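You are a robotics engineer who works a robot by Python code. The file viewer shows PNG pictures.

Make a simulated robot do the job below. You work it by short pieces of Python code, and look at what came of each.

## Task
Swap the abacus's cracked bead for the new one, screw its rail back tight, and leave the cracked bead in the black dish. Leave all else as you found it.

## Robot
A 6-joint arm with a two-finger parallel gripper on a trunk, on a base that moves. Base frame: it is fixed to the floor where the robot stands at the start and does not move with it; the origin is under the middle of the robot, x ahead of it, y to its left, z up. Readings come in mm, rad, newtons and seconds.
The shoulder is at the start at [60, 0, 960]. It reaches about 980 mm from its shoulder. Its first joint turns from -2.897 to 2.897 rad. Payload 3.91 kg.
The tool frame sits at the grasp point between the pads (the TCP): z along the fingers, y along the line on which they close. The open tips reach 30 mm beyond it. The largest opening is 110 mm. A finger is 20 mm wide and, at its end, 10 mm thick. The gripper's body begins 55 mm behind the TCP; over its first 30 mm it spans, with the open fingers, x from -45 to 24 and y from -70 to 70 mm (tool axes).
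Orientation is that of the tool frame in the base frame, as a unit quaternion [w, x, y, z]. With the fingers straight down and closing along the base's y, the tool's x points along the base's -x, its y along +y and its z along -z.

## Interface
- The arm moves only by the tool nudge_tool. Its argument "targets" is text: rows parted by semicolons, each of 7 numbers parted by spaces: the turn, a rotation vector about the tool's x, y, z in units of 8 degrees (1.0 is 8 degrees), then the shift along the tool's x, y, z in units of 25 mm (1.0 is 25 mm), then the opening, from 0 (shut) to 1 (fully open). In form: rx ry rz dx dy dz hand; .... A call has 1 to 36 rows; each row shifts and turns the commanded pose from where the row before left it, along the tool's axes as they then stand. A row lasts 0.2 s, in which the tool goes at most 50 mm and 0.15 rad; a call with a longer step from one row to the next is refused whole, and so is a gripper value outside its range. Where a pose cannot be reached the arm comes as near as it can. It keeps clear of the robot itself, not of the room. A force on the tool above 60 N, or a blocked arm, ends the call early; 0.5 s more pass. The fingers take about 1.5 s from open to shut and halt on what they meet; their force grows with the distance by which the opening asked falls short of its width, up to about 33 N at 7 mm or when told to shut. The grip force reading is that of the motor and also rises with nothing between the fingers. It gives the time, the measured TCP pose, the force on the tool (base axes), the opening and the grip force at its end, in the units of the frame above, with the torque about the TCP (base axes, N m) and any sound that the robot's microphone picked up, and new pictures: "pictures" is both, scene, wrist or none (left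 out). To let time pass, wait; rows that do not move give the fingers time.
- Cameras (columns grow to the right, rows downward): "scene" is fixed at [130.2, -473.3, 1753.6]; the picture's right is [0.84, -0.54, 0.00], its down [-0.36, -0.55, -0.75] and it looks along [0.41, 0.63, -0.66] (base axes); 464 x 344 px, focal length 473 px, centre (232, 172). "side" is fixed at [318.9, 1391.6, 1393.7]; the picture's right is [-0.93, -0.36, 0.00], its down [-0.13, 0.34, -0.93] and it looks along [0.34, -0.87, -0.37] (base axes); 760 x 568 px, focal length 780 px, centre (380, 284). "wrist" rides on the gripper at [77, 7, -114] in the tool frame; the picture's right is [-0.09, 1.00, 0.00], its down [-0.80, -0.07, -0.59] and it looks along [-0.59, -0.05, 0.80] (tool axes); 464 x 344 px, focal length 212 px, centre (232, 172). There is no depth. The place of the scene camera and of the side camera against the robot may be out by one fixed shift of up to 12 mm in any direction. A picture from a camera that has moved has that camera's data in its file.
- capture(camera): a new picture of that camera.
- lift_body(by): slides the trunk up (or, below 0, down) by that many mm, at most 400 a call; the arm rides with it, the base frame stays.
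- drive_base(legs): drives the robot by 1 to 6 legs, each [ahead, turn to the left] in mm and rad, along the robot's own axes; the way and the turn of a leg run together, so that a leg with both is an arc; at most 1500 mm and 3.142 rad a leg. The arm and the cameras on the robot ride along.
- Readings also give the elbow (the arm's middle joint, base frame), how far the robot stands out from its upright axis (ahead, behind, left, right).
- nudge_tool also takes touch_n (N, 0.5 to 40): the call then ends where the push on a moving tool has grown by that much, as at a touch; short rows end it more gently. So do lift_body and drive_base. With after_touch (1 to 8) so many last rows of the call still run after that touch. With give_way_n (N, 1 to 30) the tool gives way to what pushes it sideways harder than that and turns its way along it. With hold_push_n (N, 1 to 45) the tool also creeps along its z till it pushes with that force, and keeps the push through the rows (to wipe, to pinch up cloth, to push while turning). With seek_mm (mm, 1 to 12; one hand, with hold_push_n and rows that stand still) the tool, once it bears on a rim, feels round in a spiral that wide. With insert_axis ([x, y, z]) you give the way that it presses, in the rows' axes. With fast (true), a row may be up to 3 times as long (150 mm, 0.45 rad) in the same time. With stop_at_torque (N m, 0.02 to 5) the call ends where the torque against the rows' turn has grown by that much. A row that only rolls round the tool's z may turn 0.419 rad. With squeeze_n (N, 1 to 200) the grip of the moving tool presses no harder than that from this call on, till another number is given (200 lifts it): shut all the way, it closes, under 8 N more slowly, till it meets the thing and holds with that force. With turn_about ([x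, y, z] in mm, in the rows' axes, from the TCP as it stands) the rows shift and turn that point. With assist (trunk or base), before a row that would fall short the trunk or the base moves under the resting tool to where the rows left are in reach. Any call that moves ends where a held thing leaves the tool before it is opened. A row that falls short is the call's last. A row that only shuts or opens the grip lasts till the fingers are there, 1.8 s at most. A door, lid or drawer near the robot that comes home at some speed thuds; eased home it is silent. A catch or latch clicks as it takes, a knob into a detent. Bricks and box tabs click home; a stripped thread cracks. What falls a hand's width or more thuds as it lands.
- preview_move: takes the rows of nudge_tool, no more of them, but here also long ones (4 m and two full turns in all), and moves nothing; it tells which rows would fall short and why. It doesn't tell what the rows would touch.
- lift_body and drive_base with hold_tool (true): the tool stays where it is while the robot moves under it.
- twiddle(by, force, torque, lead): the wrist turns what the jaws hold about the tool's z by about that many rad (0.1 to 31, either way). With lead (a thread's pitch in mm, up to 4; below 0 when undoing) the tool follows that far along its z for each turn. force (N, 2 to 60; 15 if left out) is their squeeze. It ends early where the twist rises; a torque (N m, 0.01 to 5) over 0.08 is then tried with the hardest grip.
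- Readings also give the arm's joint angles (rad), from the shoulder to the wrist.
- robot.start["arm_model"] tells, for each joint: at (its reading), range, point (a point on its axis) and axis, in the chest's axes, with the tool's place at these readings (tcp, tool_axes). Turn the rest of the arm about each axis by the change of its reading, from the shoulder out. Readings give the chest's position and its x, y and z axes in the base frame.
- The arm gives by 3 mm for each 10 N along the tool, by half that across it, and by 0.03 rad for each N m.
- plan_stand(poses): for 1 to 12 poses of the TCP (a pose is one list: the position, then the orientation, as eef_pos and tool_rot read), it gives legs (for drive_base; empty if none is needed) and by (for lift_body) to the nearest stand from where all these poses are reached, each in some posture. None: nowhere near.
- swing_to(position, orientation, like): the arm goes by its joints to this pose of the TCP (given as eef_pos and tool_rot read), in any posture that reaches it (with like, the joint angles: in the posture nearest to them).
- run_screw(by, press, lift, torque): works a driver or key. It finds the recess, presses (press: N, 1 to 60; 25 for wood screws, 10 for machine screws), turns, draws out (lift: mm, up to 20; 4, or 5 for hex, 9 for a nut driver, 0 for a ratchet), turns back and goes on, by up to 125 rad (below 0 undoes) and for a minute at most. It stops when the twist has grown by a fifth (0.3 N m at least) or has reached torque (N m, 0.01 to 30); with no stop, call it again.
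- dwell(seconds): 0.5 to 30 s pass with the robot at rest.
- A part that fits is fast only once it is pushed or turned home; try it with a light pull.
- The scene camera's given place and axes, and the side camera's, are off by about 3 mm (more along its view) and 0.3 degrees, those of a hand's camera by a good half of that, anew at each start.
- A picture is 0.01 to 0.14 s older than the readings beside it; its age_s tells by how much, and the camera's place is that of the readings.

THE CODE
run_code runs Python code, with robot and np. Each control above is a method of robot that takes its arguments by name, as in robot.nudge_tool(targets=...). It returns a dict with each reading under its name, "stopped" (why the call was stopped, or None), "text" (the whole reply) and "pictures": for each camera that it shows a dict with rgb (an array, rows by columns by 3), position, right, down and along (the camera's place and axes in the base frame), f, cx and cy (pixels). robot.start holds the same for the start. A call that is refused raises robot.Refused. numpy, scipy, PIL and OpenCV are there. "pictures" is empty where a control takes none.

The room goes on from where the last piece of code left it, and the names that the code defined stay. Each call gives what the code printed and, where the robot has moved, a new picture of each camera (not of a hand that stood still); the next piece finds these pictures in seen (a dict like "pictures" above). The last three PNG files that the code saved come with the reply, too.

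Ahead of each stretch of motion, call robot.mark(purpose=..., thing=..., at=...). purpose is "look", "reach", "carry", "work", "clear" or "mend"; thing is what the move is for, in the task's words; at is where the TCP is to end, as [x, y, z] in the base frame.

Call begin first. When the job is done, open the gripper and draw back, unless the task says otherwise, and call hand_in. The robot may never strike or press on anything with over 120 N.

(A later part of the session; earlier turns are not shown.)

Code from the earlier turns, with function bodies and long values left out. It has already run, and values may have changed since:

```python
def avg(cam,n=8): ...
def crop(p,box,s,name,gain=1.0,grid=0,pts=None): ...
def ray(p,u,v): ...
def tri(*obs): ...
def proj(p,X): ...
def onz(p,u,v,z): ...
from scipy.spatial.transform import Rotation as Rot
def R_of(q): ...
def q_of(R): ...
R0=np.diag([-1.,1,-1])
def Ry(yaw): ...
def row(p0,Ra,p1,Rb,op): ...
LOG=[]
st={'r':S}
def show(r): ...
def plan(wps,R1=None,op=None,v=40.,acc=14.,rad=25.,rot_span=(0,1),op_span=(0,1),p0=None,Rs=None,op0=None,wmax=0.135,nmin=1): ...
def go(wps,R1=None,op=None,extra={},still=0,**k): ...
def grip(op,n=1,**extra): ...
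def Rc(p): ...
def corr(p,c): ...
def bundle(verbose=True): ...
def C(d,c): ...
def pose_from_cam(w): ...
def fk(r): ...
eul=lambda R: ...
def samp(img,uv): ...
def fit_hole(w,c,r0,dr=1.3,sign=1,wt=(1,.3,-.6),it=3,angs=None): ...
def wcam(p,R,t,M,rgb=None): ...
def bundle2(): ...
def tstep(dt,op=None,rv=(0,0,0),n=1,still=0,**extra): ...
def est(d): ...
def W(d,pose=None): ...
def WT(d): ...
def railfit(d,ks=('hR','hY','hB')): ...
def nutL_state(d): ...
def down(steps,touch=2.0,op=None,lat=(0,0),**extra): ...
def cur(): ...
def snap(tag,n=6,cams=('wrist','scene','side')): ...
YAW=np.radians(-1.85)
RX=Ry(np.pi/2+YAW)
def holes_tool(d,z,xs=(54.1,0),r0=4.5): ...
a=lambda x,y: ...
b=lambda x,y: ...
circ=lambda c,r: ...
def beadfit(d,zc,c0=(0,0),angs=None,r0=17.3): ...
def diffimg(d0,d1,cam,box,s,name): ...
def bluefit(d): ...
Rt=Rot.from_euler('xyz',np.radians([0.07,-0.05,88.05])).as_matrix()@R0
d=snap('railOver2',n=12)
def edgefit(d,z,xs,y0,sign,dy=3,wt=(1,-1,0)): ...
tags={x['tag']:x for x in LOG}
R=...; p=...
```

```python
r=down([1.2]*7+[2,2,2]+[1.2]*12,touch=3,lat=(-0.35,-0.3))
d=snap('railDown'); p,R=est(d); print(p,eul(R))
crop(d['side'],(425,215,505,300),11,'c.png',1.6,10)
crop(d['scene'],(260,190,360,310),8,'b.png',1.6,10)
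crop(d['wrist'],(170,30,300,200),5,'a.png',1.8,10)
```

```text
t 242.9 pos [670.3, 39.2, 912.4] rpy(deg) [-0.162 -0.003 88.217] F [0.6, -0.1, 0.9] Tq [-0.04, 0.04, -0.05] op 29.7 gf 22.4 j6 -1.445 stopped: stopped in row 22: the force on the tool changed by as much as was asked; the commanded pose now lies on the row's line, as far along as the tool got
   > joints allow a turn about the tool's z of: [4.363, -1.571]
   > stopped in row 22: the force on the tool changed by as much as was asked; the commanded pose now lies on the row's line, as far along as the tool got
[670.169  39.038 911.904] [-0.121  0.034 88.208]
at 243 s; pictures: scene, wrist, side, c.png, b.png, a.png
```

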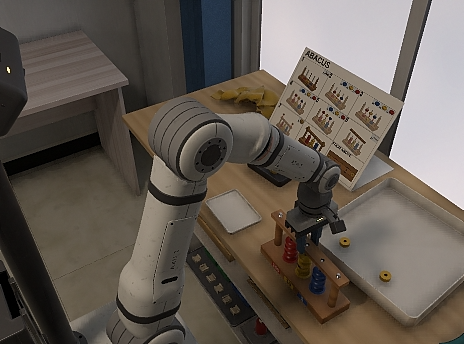

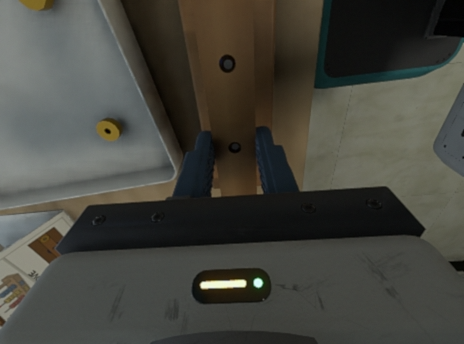

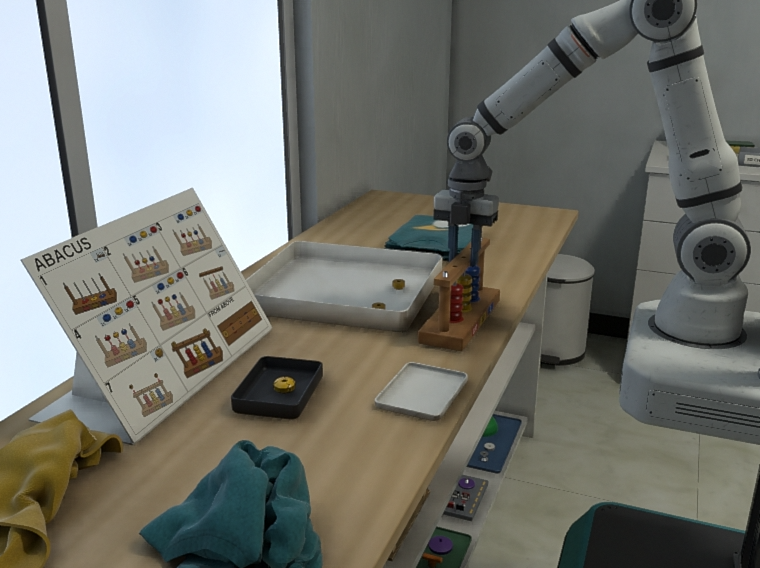

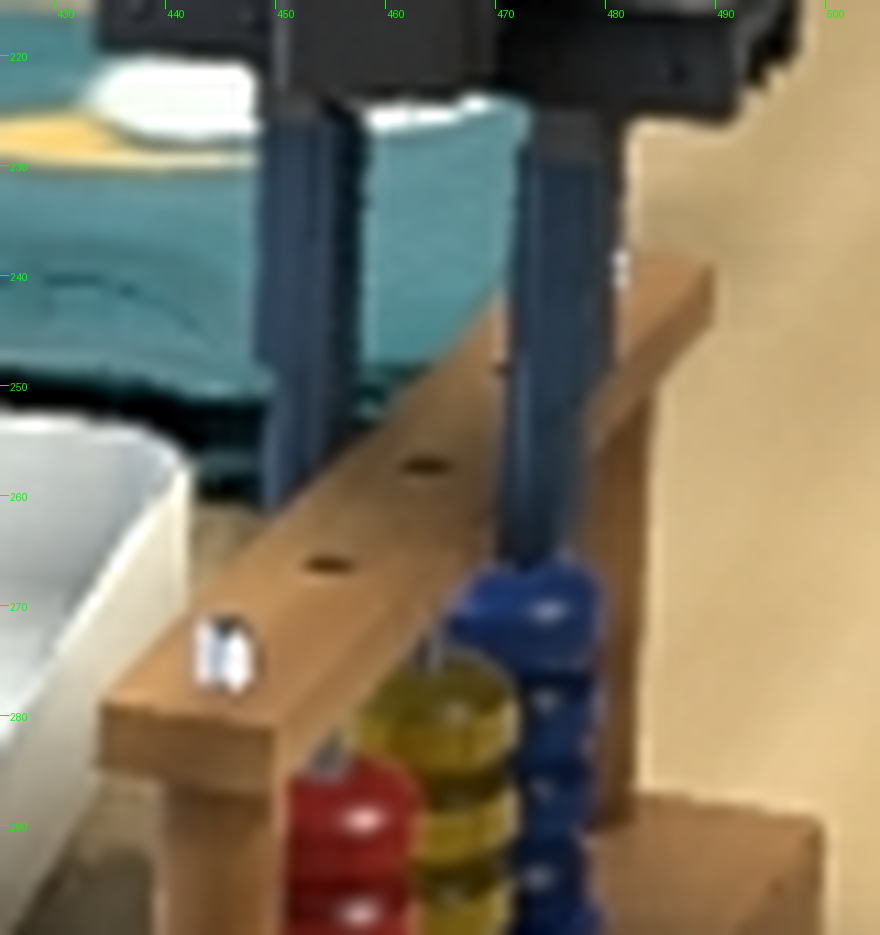

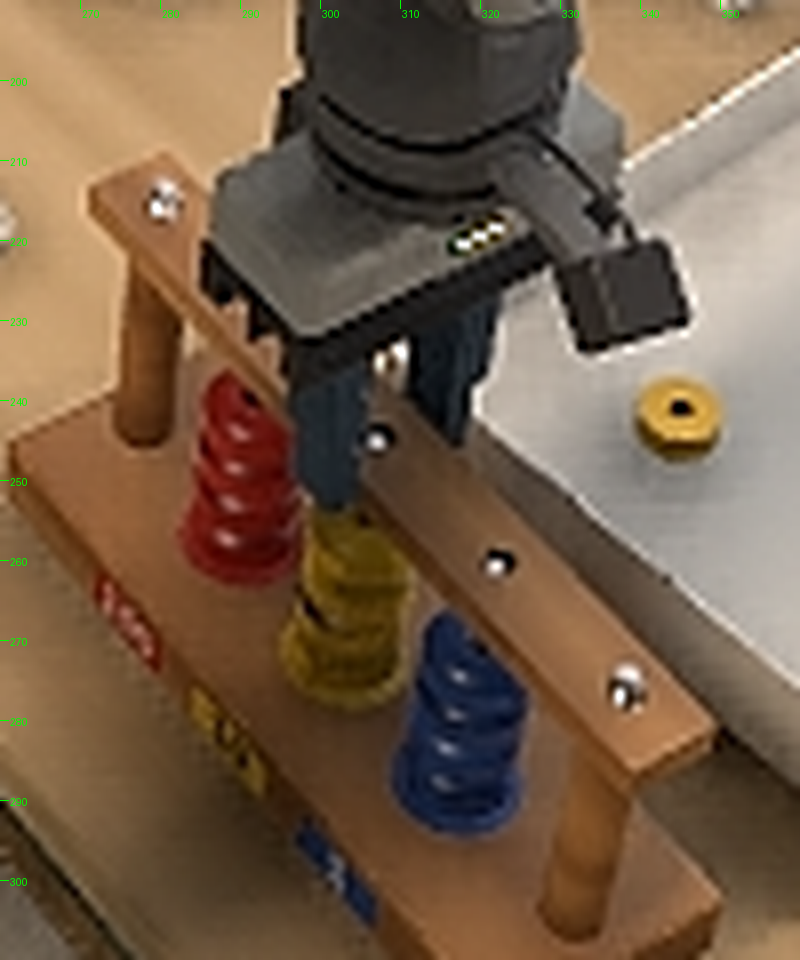

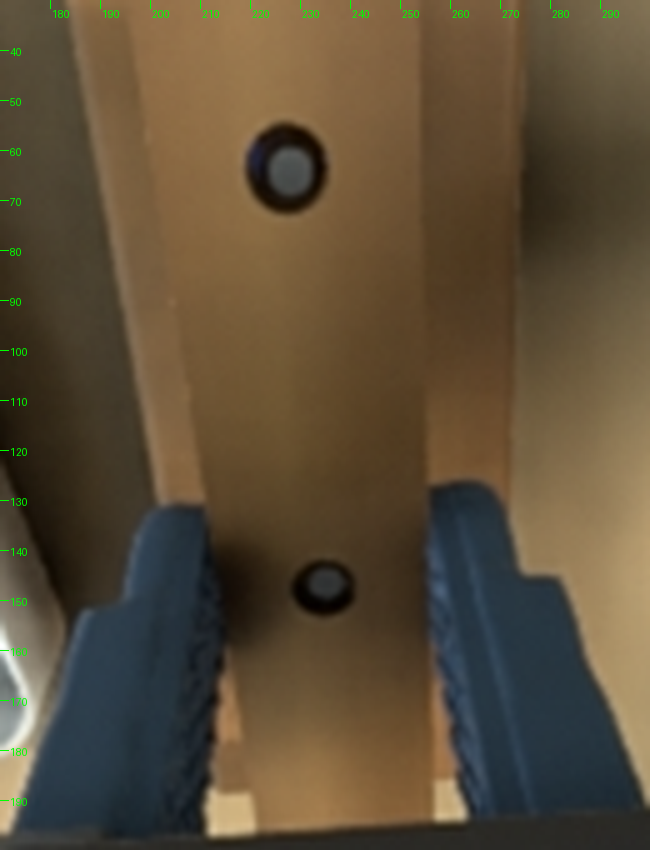

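```python
robot.mark(purpose='clear',thing='abacus rail',at=[670.2,39,912])
grip(44)
d=snap('railFree2',cams=('wrist',)); print(est(d)[0]); holes_tool(d,est(d)[0][2]-891.6)
robot.mark(purpose='reach',thing='right nut',at=[841.5,-75,796.5])
p,R=cur()
r=go([[p[0],p[1],965],[841.3,-75.2,945],[841.3,-75.2,796.5]],RX,rad=[28,70],acc=12)
d=snap('atNutR',cams=('wrist','side')); p,R=est(d); print(p,eul(R)); c=fit_hole(WT(d),[0,0,p[2]-778.6],3.9,dr=1.8); print(c)
tags={x['tag']:x for x in LOG}
diffimg(tags['overRail'],d,'side',(415,225,515,355),8,'c.png')
```

```text
t 243.7 pos [670.4, 39.2, 912.1] rpy(deg) [-0.082  0.08  88.217] F [-0.2, 0.5, -0.2] Tq [-0.02, -0.04, 0.01] op 43.6 gf 0.0 j6 -1.445 stopped: None
   > mean force: [0.13, 0.16, 0.2]
   > joints allow a turn about the tool's z of: [4.363, -1.571]
[670.248  39.019 911.689]
   hole [53.872 -0.032 20.089] 4.52 0.09
   hole [-0.574  0.113 20.089] 4.3 0.13
rows 13 target [841.3 -75.2 796.5]
t 246.7 pos [843.1, -75.3, 797.0] rpy(deg) [-0.082  0.08  88.217] F [-0.1, 0.3, 0.9] Tq [0.03, 0.02, 0.02] op 43.6 gf 0.0 j6 -1.665 stopped: None
   > joints allow a turn about the tool's z of: [4.538, -1.222]
[841.932 -75.24  796.677] [-0.101  0.061 88.185]
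(array([-0.067,  0.813, 18.077]), np.float64(3.9383340676103593), np.float64(0.07429846753468072))
at 247 s; pictures: scene, wrist, side, c.png
```

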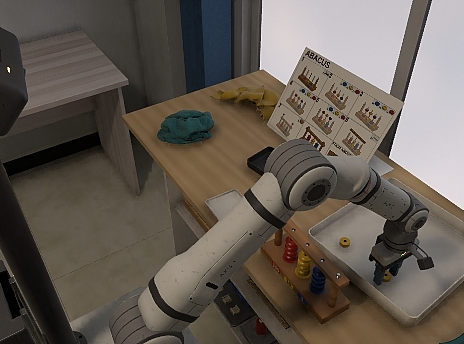

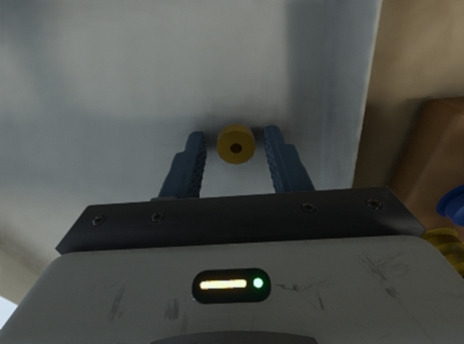

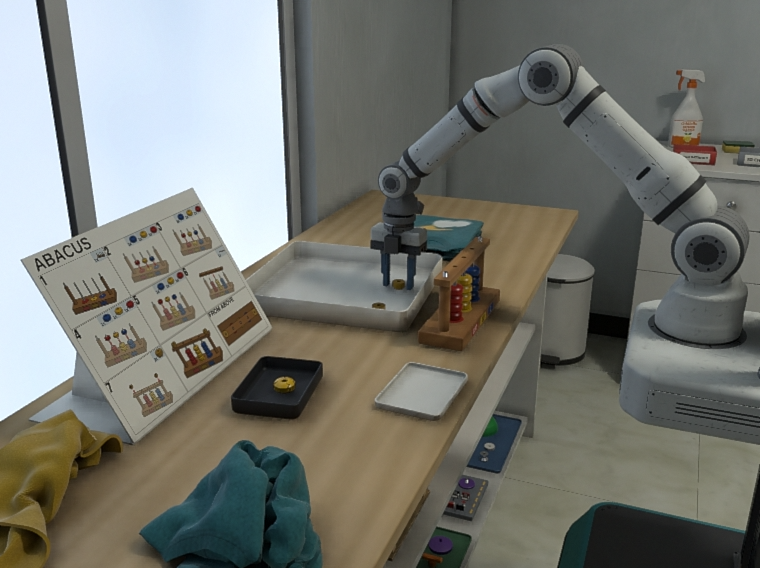

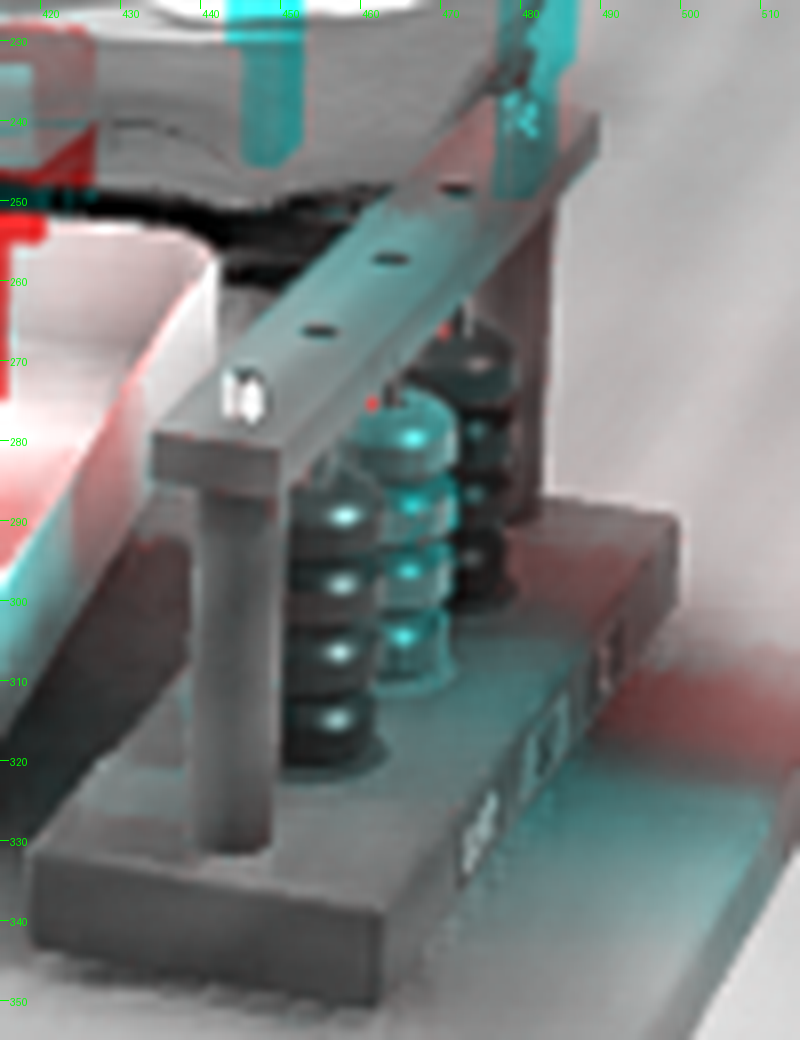

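```python
grip(0,squeeze_n=20)
d=snap('gripNutR',cams=('wrist',)); p,R=est(d); c=fit_hole(WT(d),[0,0,p[2]-778.6],3.9,dr=1.8); print(p,c)
robot.mark(purpose='carry',thing='right nut, onto its stud',at=[666.8,-68.6,932])
r=go([[p[0],p[1],975],[667,-68.6,990],[667,-68.6,968]],RX,rad=[85,18],acc=12)
d=snap('nutROver',n=10); p,R=est(d); print(p,eul(R)); w=W(d)
print(fit_hole(w,[668.6,-14.6,891.8],4.4,dr=1.2,wt=(1,.2,-1),it=5))
crop(d['wrist'],(190,85,280,195),10,'a.png',1.8,10,pts=proj(w,np.array([[p[0],p[1],z] for z in (891.8,902)])))
```

```text
t 247.9 pos [842.8, -74.8, 797.2] rpy(deg) [-0.082  0.08  88.217] F [-0.2, -0.7, 0.6] Tq [-0.03, 0.03, -0.02] op 27.1 gf 17.8 j6 -1.663 stopped: None
   > mean force: [-0.02, -0.1, 0.17]
   > joints allow a turn about the tool's z of: [4.538, -1.222]
[841.405 -74.755 797.508] (array([-0.438, -0.107, 18.908]), np.float64(3.9987246260263536), np.float64(0.06344159949269793))
rows 12 target [667.  -68.6 968. ]
t 250.7 pos [668.7, -69.7, 967.1] rpy(deg) [ 0.165 -0.16  88.217] F [0.3, -0.6, -1.3] Tq [0.0, 0.01, 0.0] op 27.1 gf 18.2 j6 -1.707 stopped: None
   > joints allow a turn about the tool's z of: [4.712, -1.222]
[667.906 -69.433 966.962] [ 0.114 -0.177 88.233]
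(array([668.811, -13.949, 891.8  ]), np.float64(3.2750306666632953), np.float64(0.5619656315222462))
at 251 s; pictures: scene, wrist, side, a.png
```

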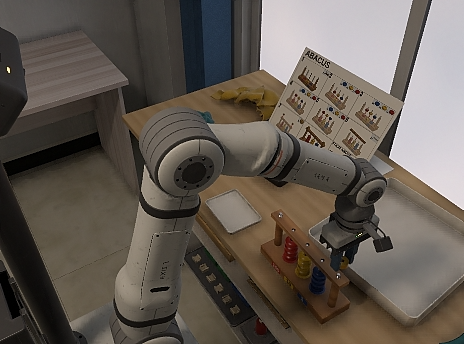

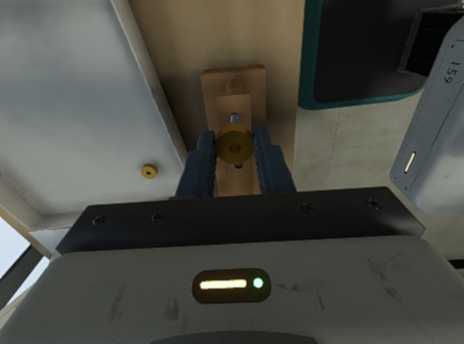

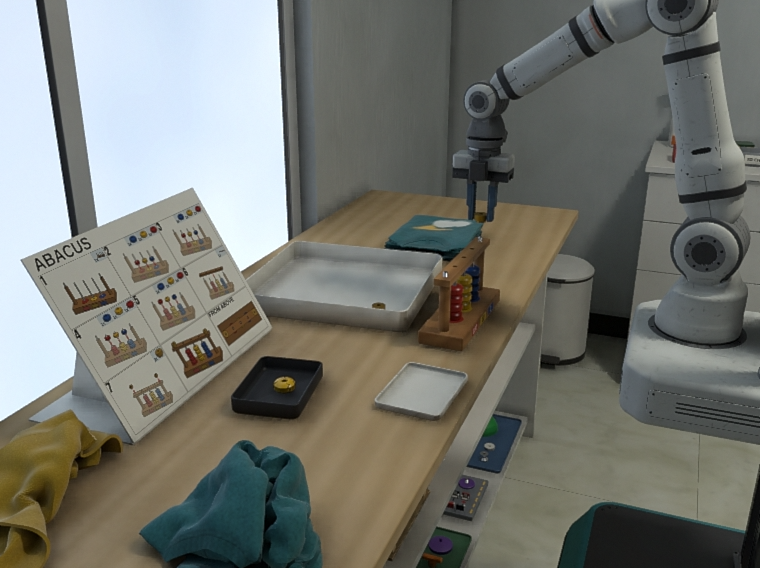

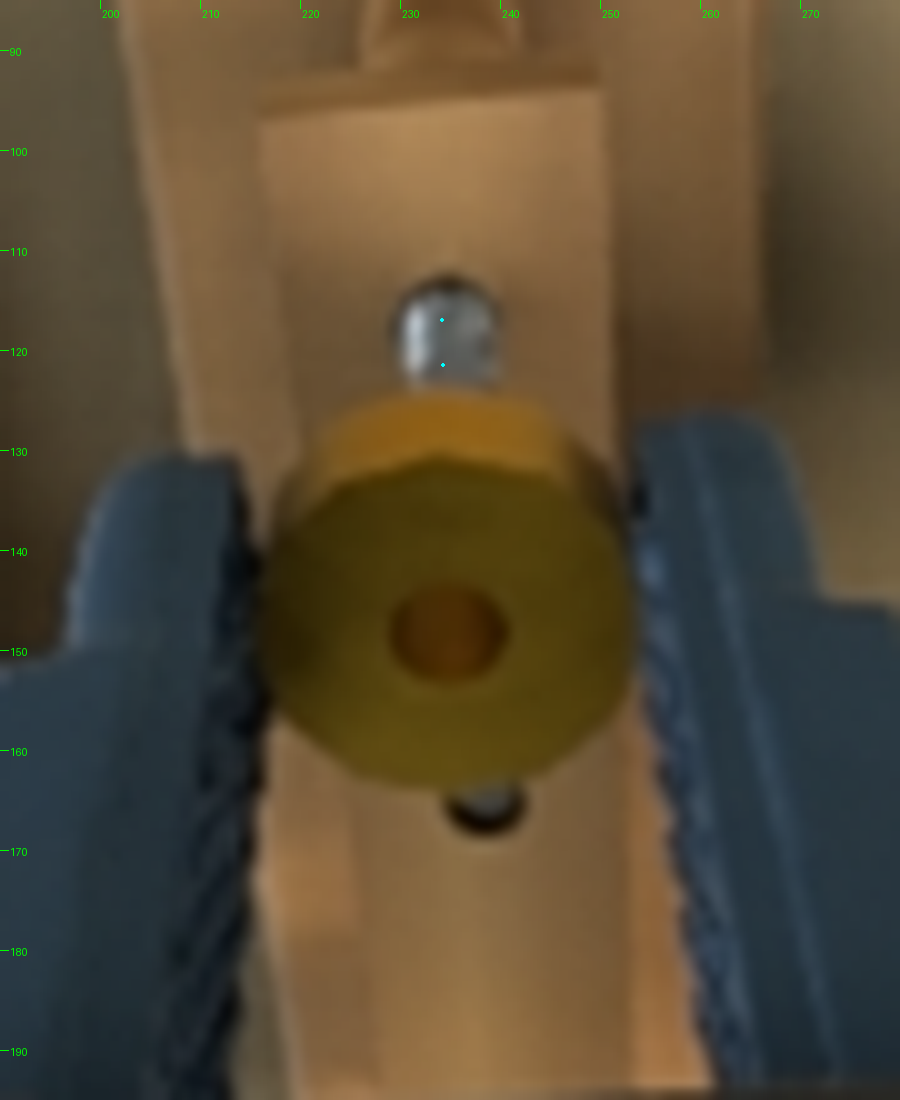

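```python
def railend(d,ctr,end):
    """rail side edges near a stud and its end edge -> centre-line x at ctr y, end y"""
    w=W(d); u=np.array([np.sin(np.radians(1.85)),np.cos(np.radians(1.85)),0]); n=np.array([u[1],-u[0],0]); c=np.array([ctr[0],ctr[1],891.8])
    def edge(base,dirv,alongs,alv,wt=(1,1,1)):
        t=np.linspace(-2.5,2.5,51); G=0
        for a_ in alongs:
            P=base+alv*a_+t[:,None]*dirv; G=G+np.gradient(samp(w['rgb'],proj(w,P))@np.array(wt))
        G=np.abs(G); ww=np.clip(G-.6*G.max(),0,None); return (ww@t)/ww.sum()
    al=np.linspace(11,18,8)*end
    e1=edge(c+15*n,n,al,u); e2=edge(c-15*n,n,al,u); e3=edge(c+end*19.5*u,u,np.linspace(-10,10,15),n)
    return np.array([ctr[0]+(e1+e2)/2,ctr[1]+e3]),30+e1-e2
d=LOG[-1]; ref,wd=railend(d,(667.2,-68.9),-1); print(ref,wd); off=np.array([667.2,-68.9])-ref
r=go([[667.2,-69.2,955],[667.2,-69.2,940.5]],RX,v=12,acc=6)
d=snap('nutROver2',n=10); p,R=est(d); e,wd=railend(d,(667.2,-68.9),-1); print(p,eul(R),e,wd,'stud-tool',e+off-p[:2])
print(fit_hole(W(d),[668.8,-14.6,891.8],4.2,dr=1.2,wt=(1,.2,-1),it=5))
crop(d['wrist'],(190,85,280,195),8,'a.png',1.8,10)
crop(d['side'],(455,205,505,265),14,'c.png',1.6,10)
```

```text
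[667.451 -69.617] 30.179402180107264
rows 5 target [667.2 -69.2 940.5]
t 252.1 pos [668.4, -68.6, 940.6] rpy(deg) [ 0.165 -0.16  88.217] F [-0.7, -0.3, -0.5] Tq [-0.02, 0.01, -0.01] op 27.1 gf 18.1 j6 -1.705 stopped: None
   > joints allow a turn about the tool's z of: [4.712, -1.222]
[667.352 -68.769 940.712] [ 0.094 -0.171 88.238] [666.937 -69.421] 30.133989729777948 stud-tool [-0.666  0.065]
(array([668.701, -14.812, 891.8  ]), np.float64(3.9877598726976036), np.float64(0.11164584743786987))
at 252 s; pictures: scene, wrist, side, a.png, c.png
```

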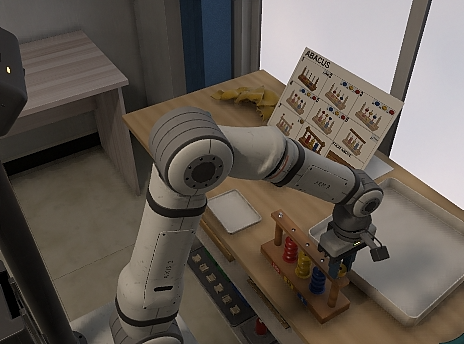

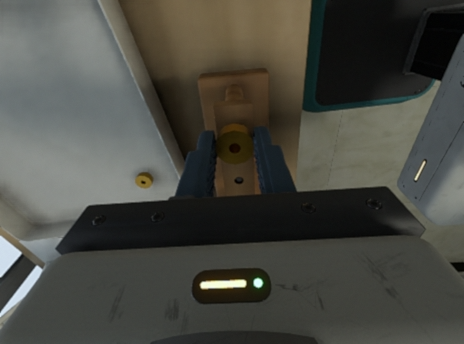

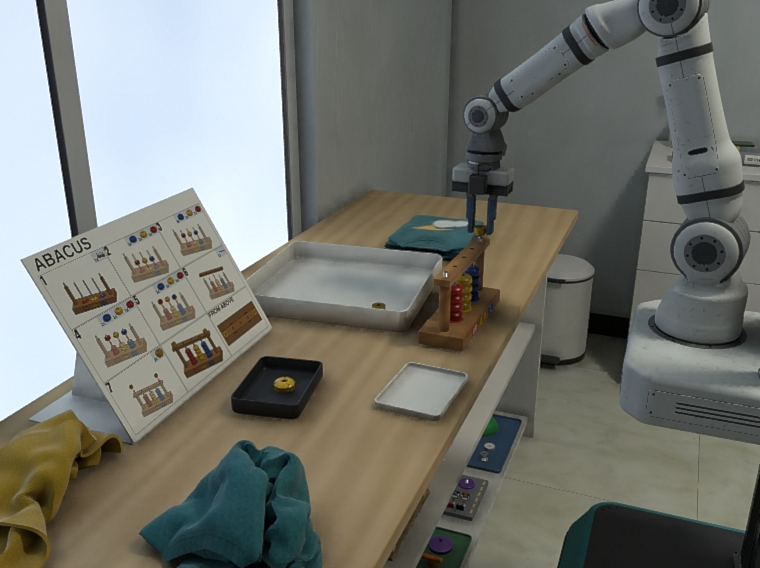

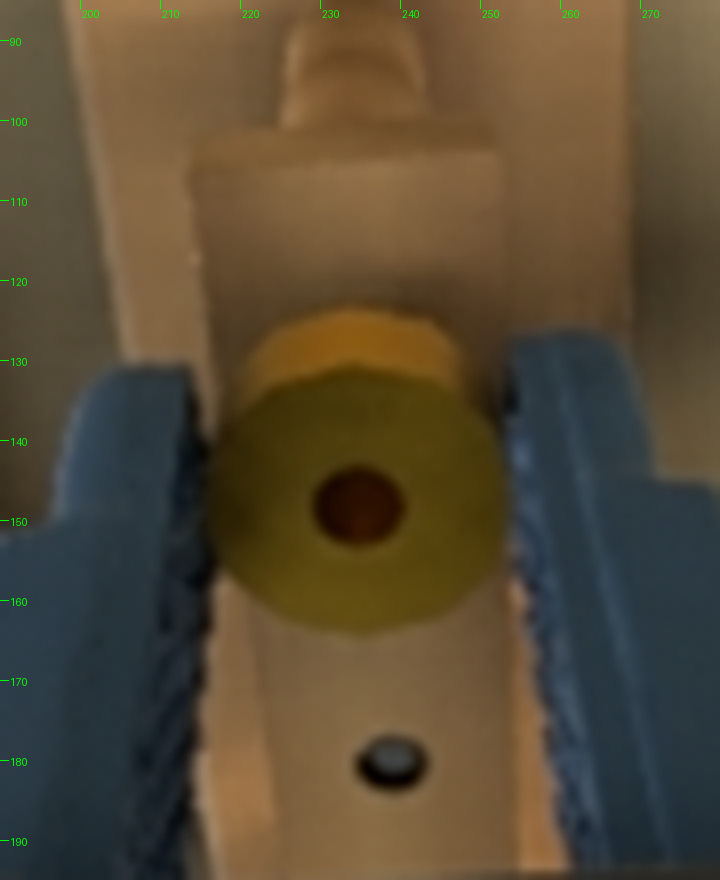

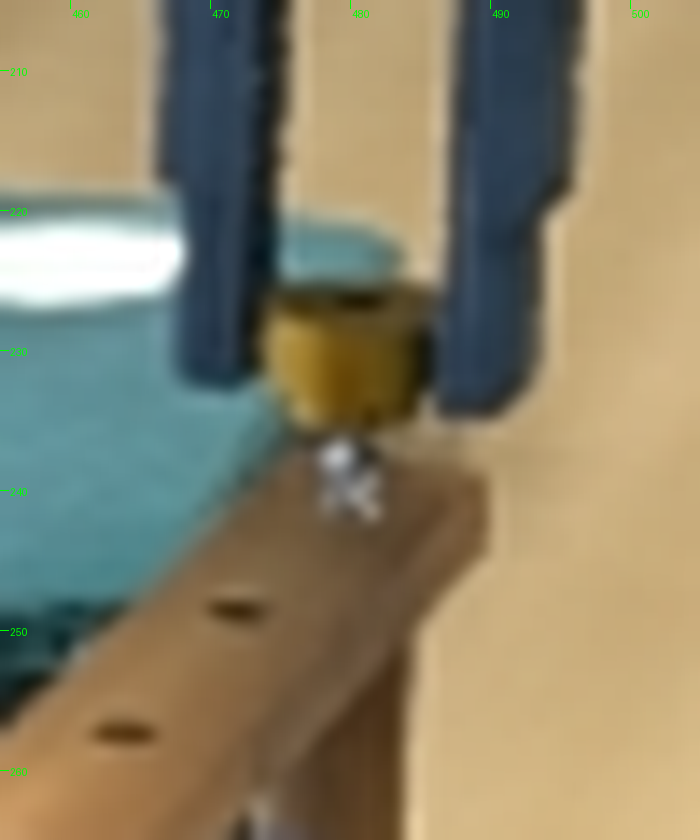

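```python
r=down([1.0]*15,touch=2.5,lat=(-0.55,-0.2))
d=snap('nutRTouch',n=10); p,R=est(d); e,wd=railend(d,(667.2,-68.9),-1); print(p,eul(R),e,wd,'stud-tool',e+off-p[:2]); print(fit_hole(WT(d),[0,0,18.5],3.9,dr=1.8))
crop(d['wrist'],(190,85,280,195),8,'a.png',1.8,10)
crop(d['side'],(455,205,505,265),14,'c.png',1.6,10)
```

```text
t 254.2 pos [666.4, -69.3, 935.7] rpy(deg) [ 0.165 -0.16  88.217] F [0.3, -0.7, -0.5] Tq [0.01, -0.01, -0.02] op 27.1 gf 17.8 j6 -1.707 stopped: stopped in row 8: the force on the tool changed by as much as was asked; the commanded pose now lies on the row's line, as far along as the tool got
   > joints allow a turn about the tool's z of: [4.712, -1.222]
   > stopped in row 8: the force on the tool changed by as much as was asked; the commanded pose now lies on the row's line, as far along as the tool got
[666.251 -69.52  935.085] [ 0.099 -0.165 88.279] [667.236 -69.674] 29.180833631484855 stud-tool [0.734 0.563]
(array([-0.368, -0.051, 18.5  ]), np.float64(3.8342206866211432), np.float64(0.08116111545558855))
at 254 s; pictures: scene, wrist, side, a.png, c.png
```

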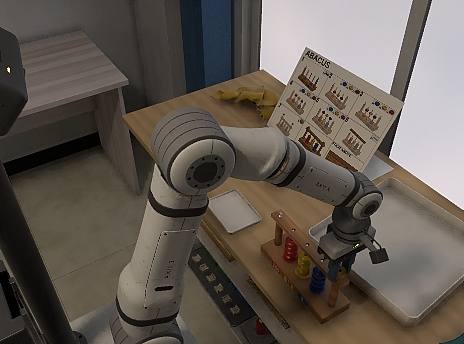

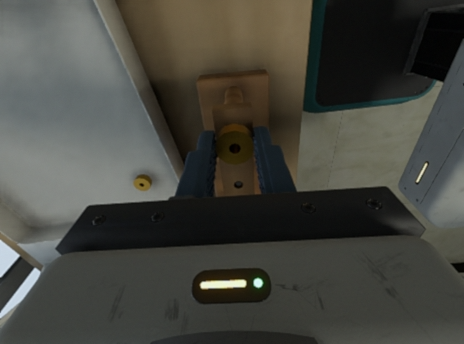

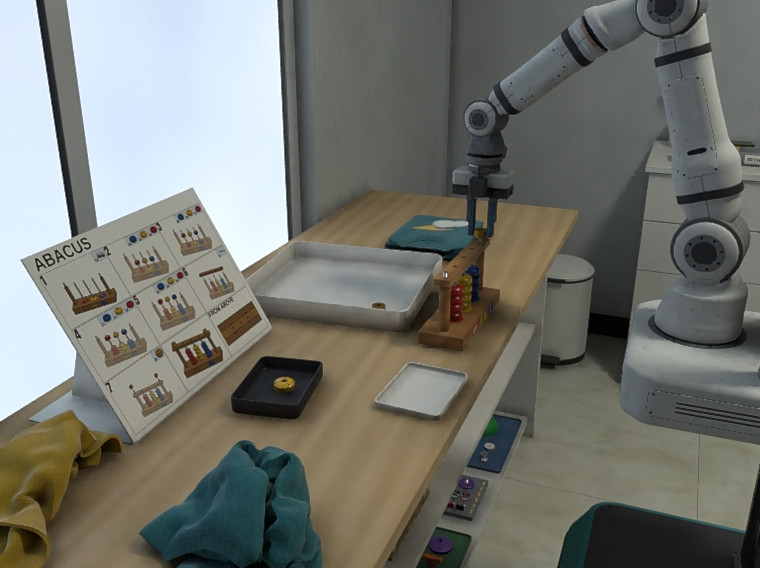

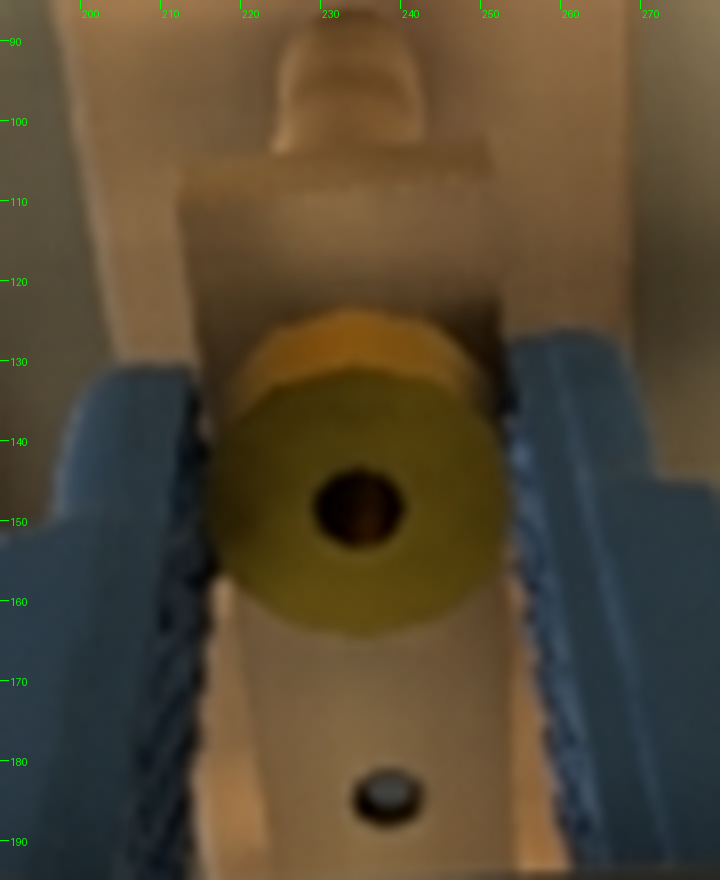

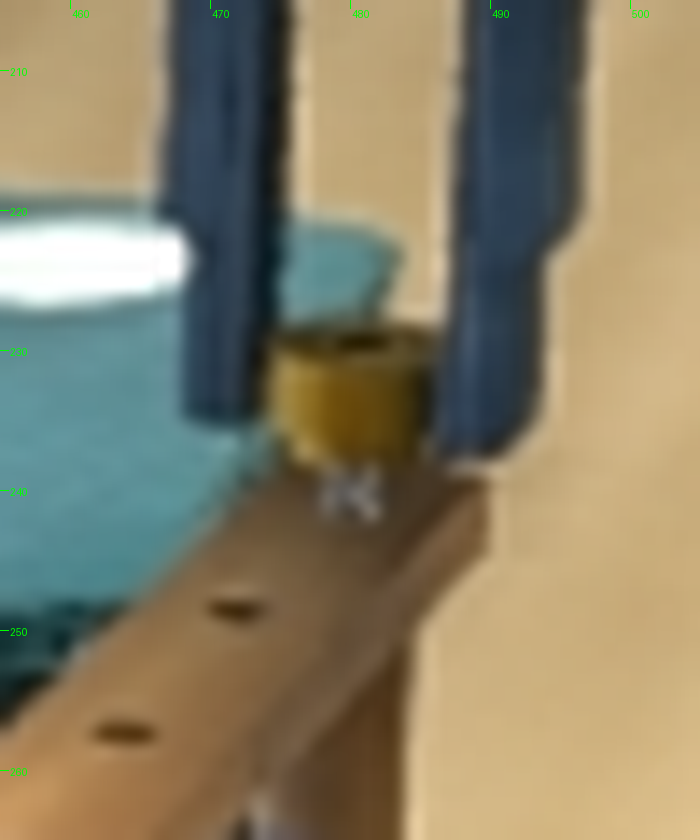

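```python
robot.mark(purpose='work',thing='right nut, screw down tight',at=[666.8,-69,926.6])
p,R=cur(); dv=R.T@np.array([0.45,0.25,0])/25
rows=['0 0 0 %.5f %.5f 0 0'%(dv[0],dv[1])]+['0 0 0 0 0 0 0']*2+['0 0 1.2 0 0 0 0']+['0 0 2.3 0 0 0 0']*12+['0 0 1.2 0 0 0 0']
r=show(robot.nudge_tool(targets='; '.join(rows),hold_push_n=4,stop_at_torque=0.15))
d=snap('nutRStart',n=10); p,R=est(d); print(p,eul(R)); print(fit_hole(WT(d),[0,0,18.5],3.9,dr=1.8))
crop(d['wrist'],(190,85,280,195),8,'a.png',1.8,10)
crop(d['side'],(455,205,505,265),14,'c.png',1.6,10)
```

```text
t 258.1 pos [667.6, -68.5, 931.4] rpy(deg) [   0.056   -0.25  -152.233] F [-0.7, 0.0, 2.6] Tq [0.01, 0.02, 0.03] op 27.1 gf 18.0 j6 2.496 stopped: None
   > joints allow a turn about the tool's z of: [0.524, -5.411]
[666.842 -68.768 931.631] [   0.069   -0.222 -152.186]
(array([-0.526, -0.073, 18.5  ]), np.float64(3.583188114335455), np.float64(0.08986943022428322))
at 258 s; pictures: scene, wrist, side, a.png, c.png
```

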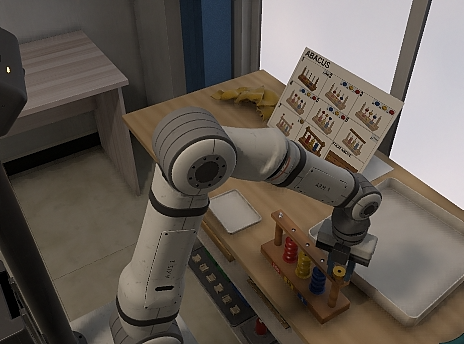

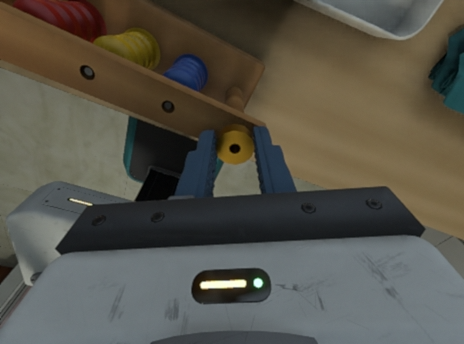

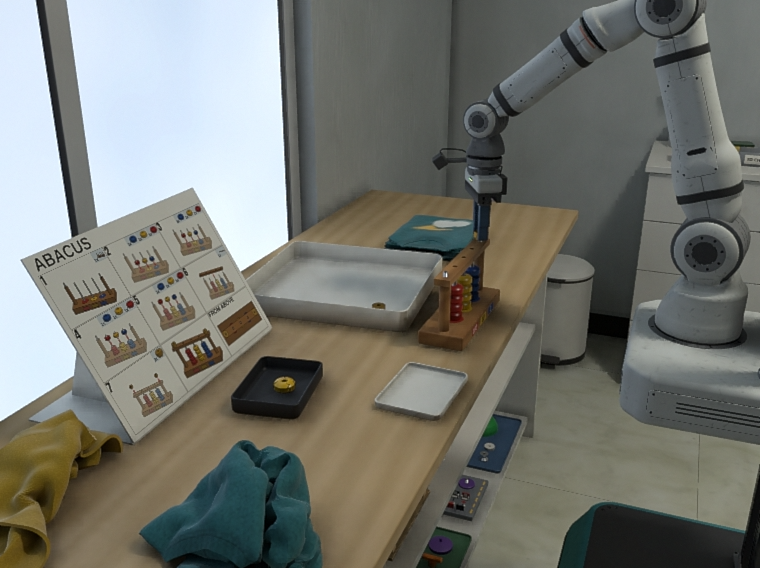

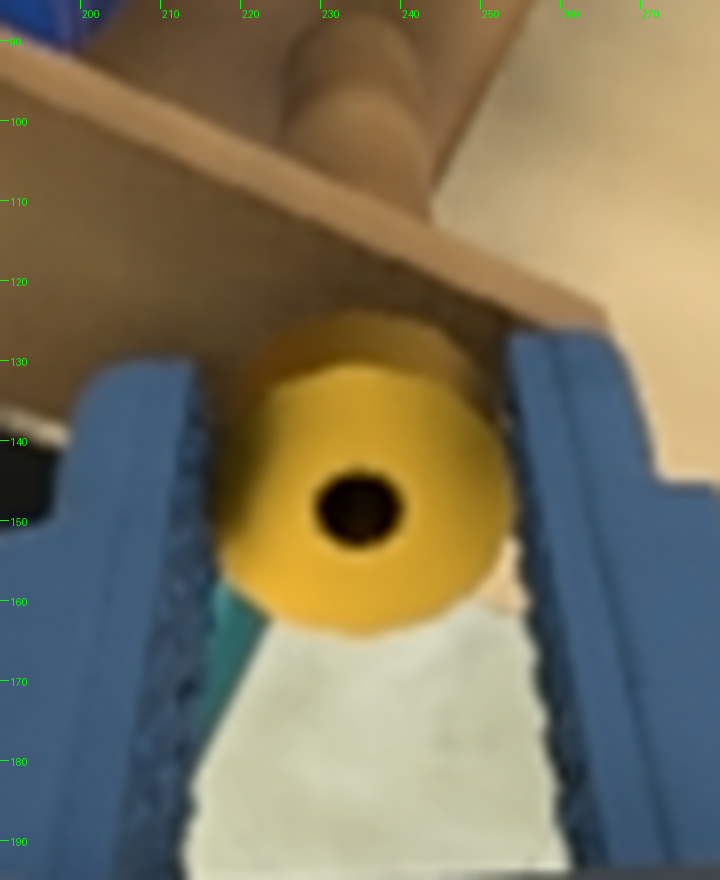

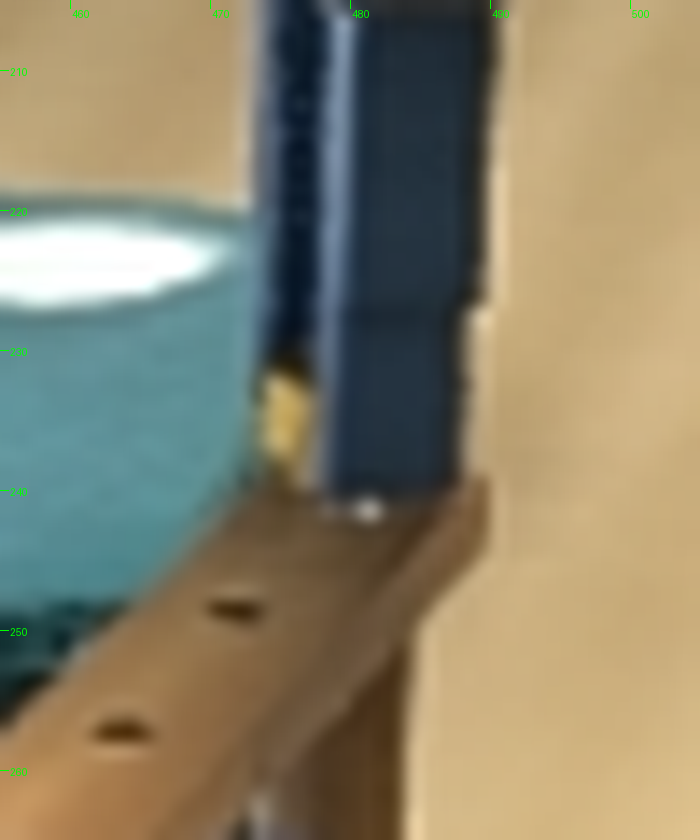

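```python
r=show(robot.twiddle(by=31,force=15,torque=0.25,lead=1.25)); st['op']=r['opening']
d=snap('nutRTight',n=10); p,R=est(d); print(p,eul(R)); print(fit_hole(WT(d),[0,0,p[2]-908.6],3.9,dr=1.8))
crop(d['wrist'],(190,85,280,195),8,'a.png',1.8,10)
crop(d['side'],(455,205,505,265),14,'c.png',1.6,10)
diffimg(tags['atNutR'],d,'side',(415,225,515,355),7,'b.png')
```

```text
t 315.0 pos [666.5, -69.3, 926.8] rpy(deg) [  0.44   -0.671 -66.492] F [-0.8, -0.2, -0.1] Tq [0.0, -0.02, -0.01] op 42.5 gf 0.1 j6 1.002 stopped: the twist at the wrist rose to the torque asked for
   > mean force: [-0.43, 0.31, 0.4]
   > fingers rolled: 21.502
   > strokes: 9
   > stopped: the twist at the wrist rose to the torque asked for
[666.369 -69.342 926.958] [  0.415  -0.584 -66.451]
(array([ 0.116, -0.148, 18.358]), np.float64(3.9119158292757255), np.float64(0.10029136373784152))
at 315 s; pictures: scene, wrist, side, a.png, c.png, b.png
```

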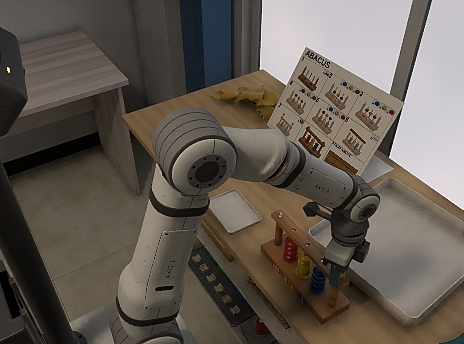

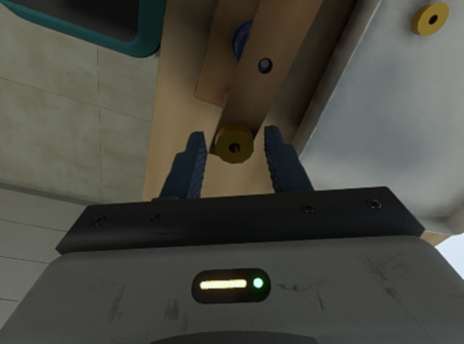

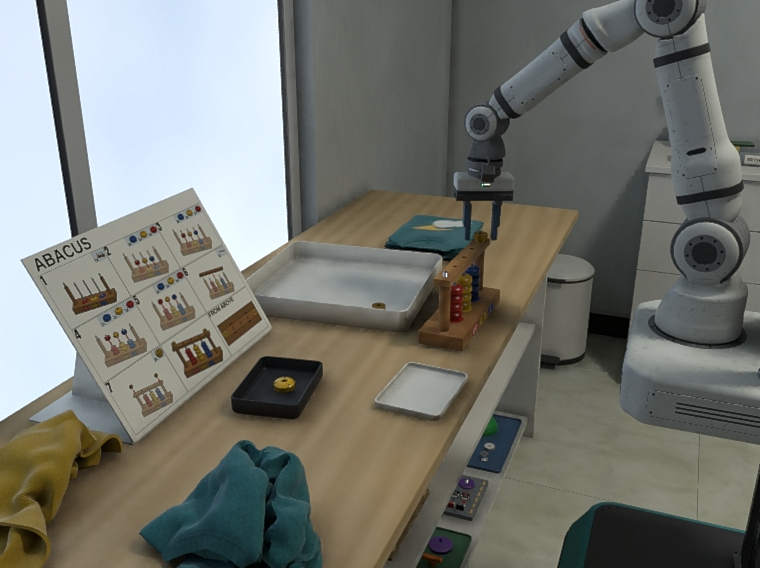

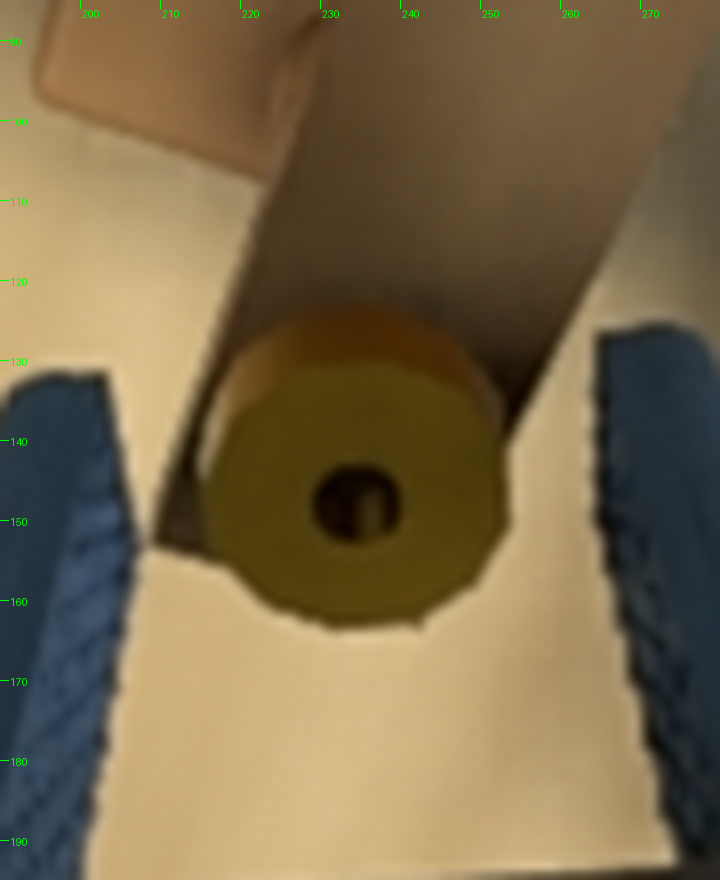

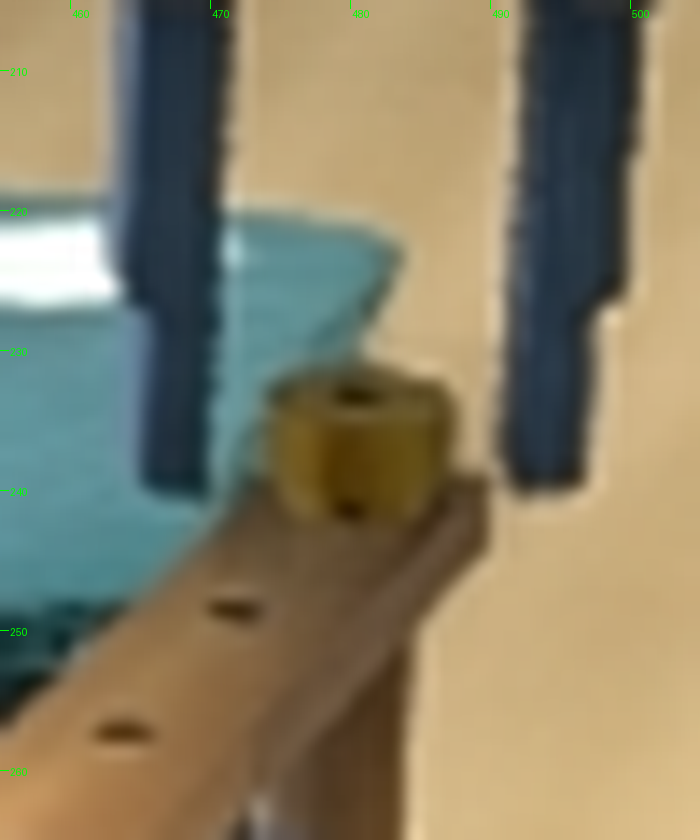

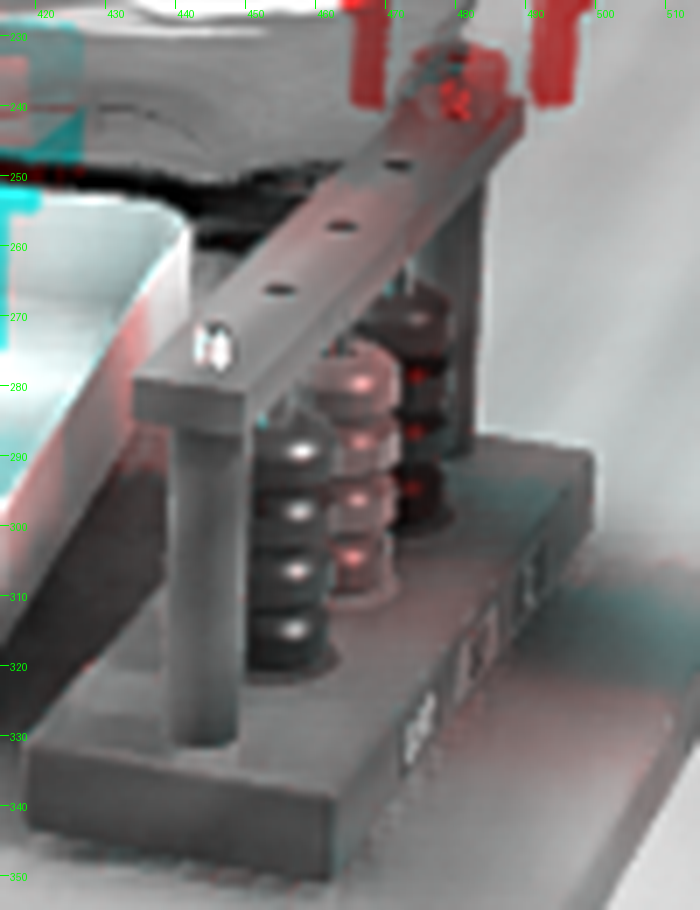

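```python
robot.mark(purpose='reach',thing='left nut',at=[834,62,796.5])
st['op']=42.5
p,R=cur()
r=go([[p[0],p[1],975],[833.9,62.0,950],[833.9,62.0,796.8]],Ry(YAW),rad=[26,70],acc=12,rot_span=(.06,.8))
d=snap('atNutL'); p,R=est(d); print(p,eul(R)); c=fit_hole(WT(d),[0,0,p[2]-778.6],3.9,dr=1.8,it=5); print(c)
diffimg(tags['overL'],d,'side',(460,220,500,260),16,'c.png')
```

```text
rows 15 target [833.9  62.  796.8]
t 318.5 pos [835.0, 62.2, 797.2] rpy(deg) [-0.002  0.115 -1.948] F [0.2, 0.2, 0.3] Tq [0.0, 0.0, -0.03] op 42.5 gf 0.0 j6 0.136 stopped: None
   > joints allow a turn about the tool's z of: [2.793, -3.142]
[835.049  62.087 797.47 ] [ 0.041  0.097 -1.882]
(array([ 1.126, -0.626, 18.87 ]), np.float64(3.79389590946875), np.float64(0.06347872379975186))
at 318 s; pictures: scene, wrist, side, c.png
```

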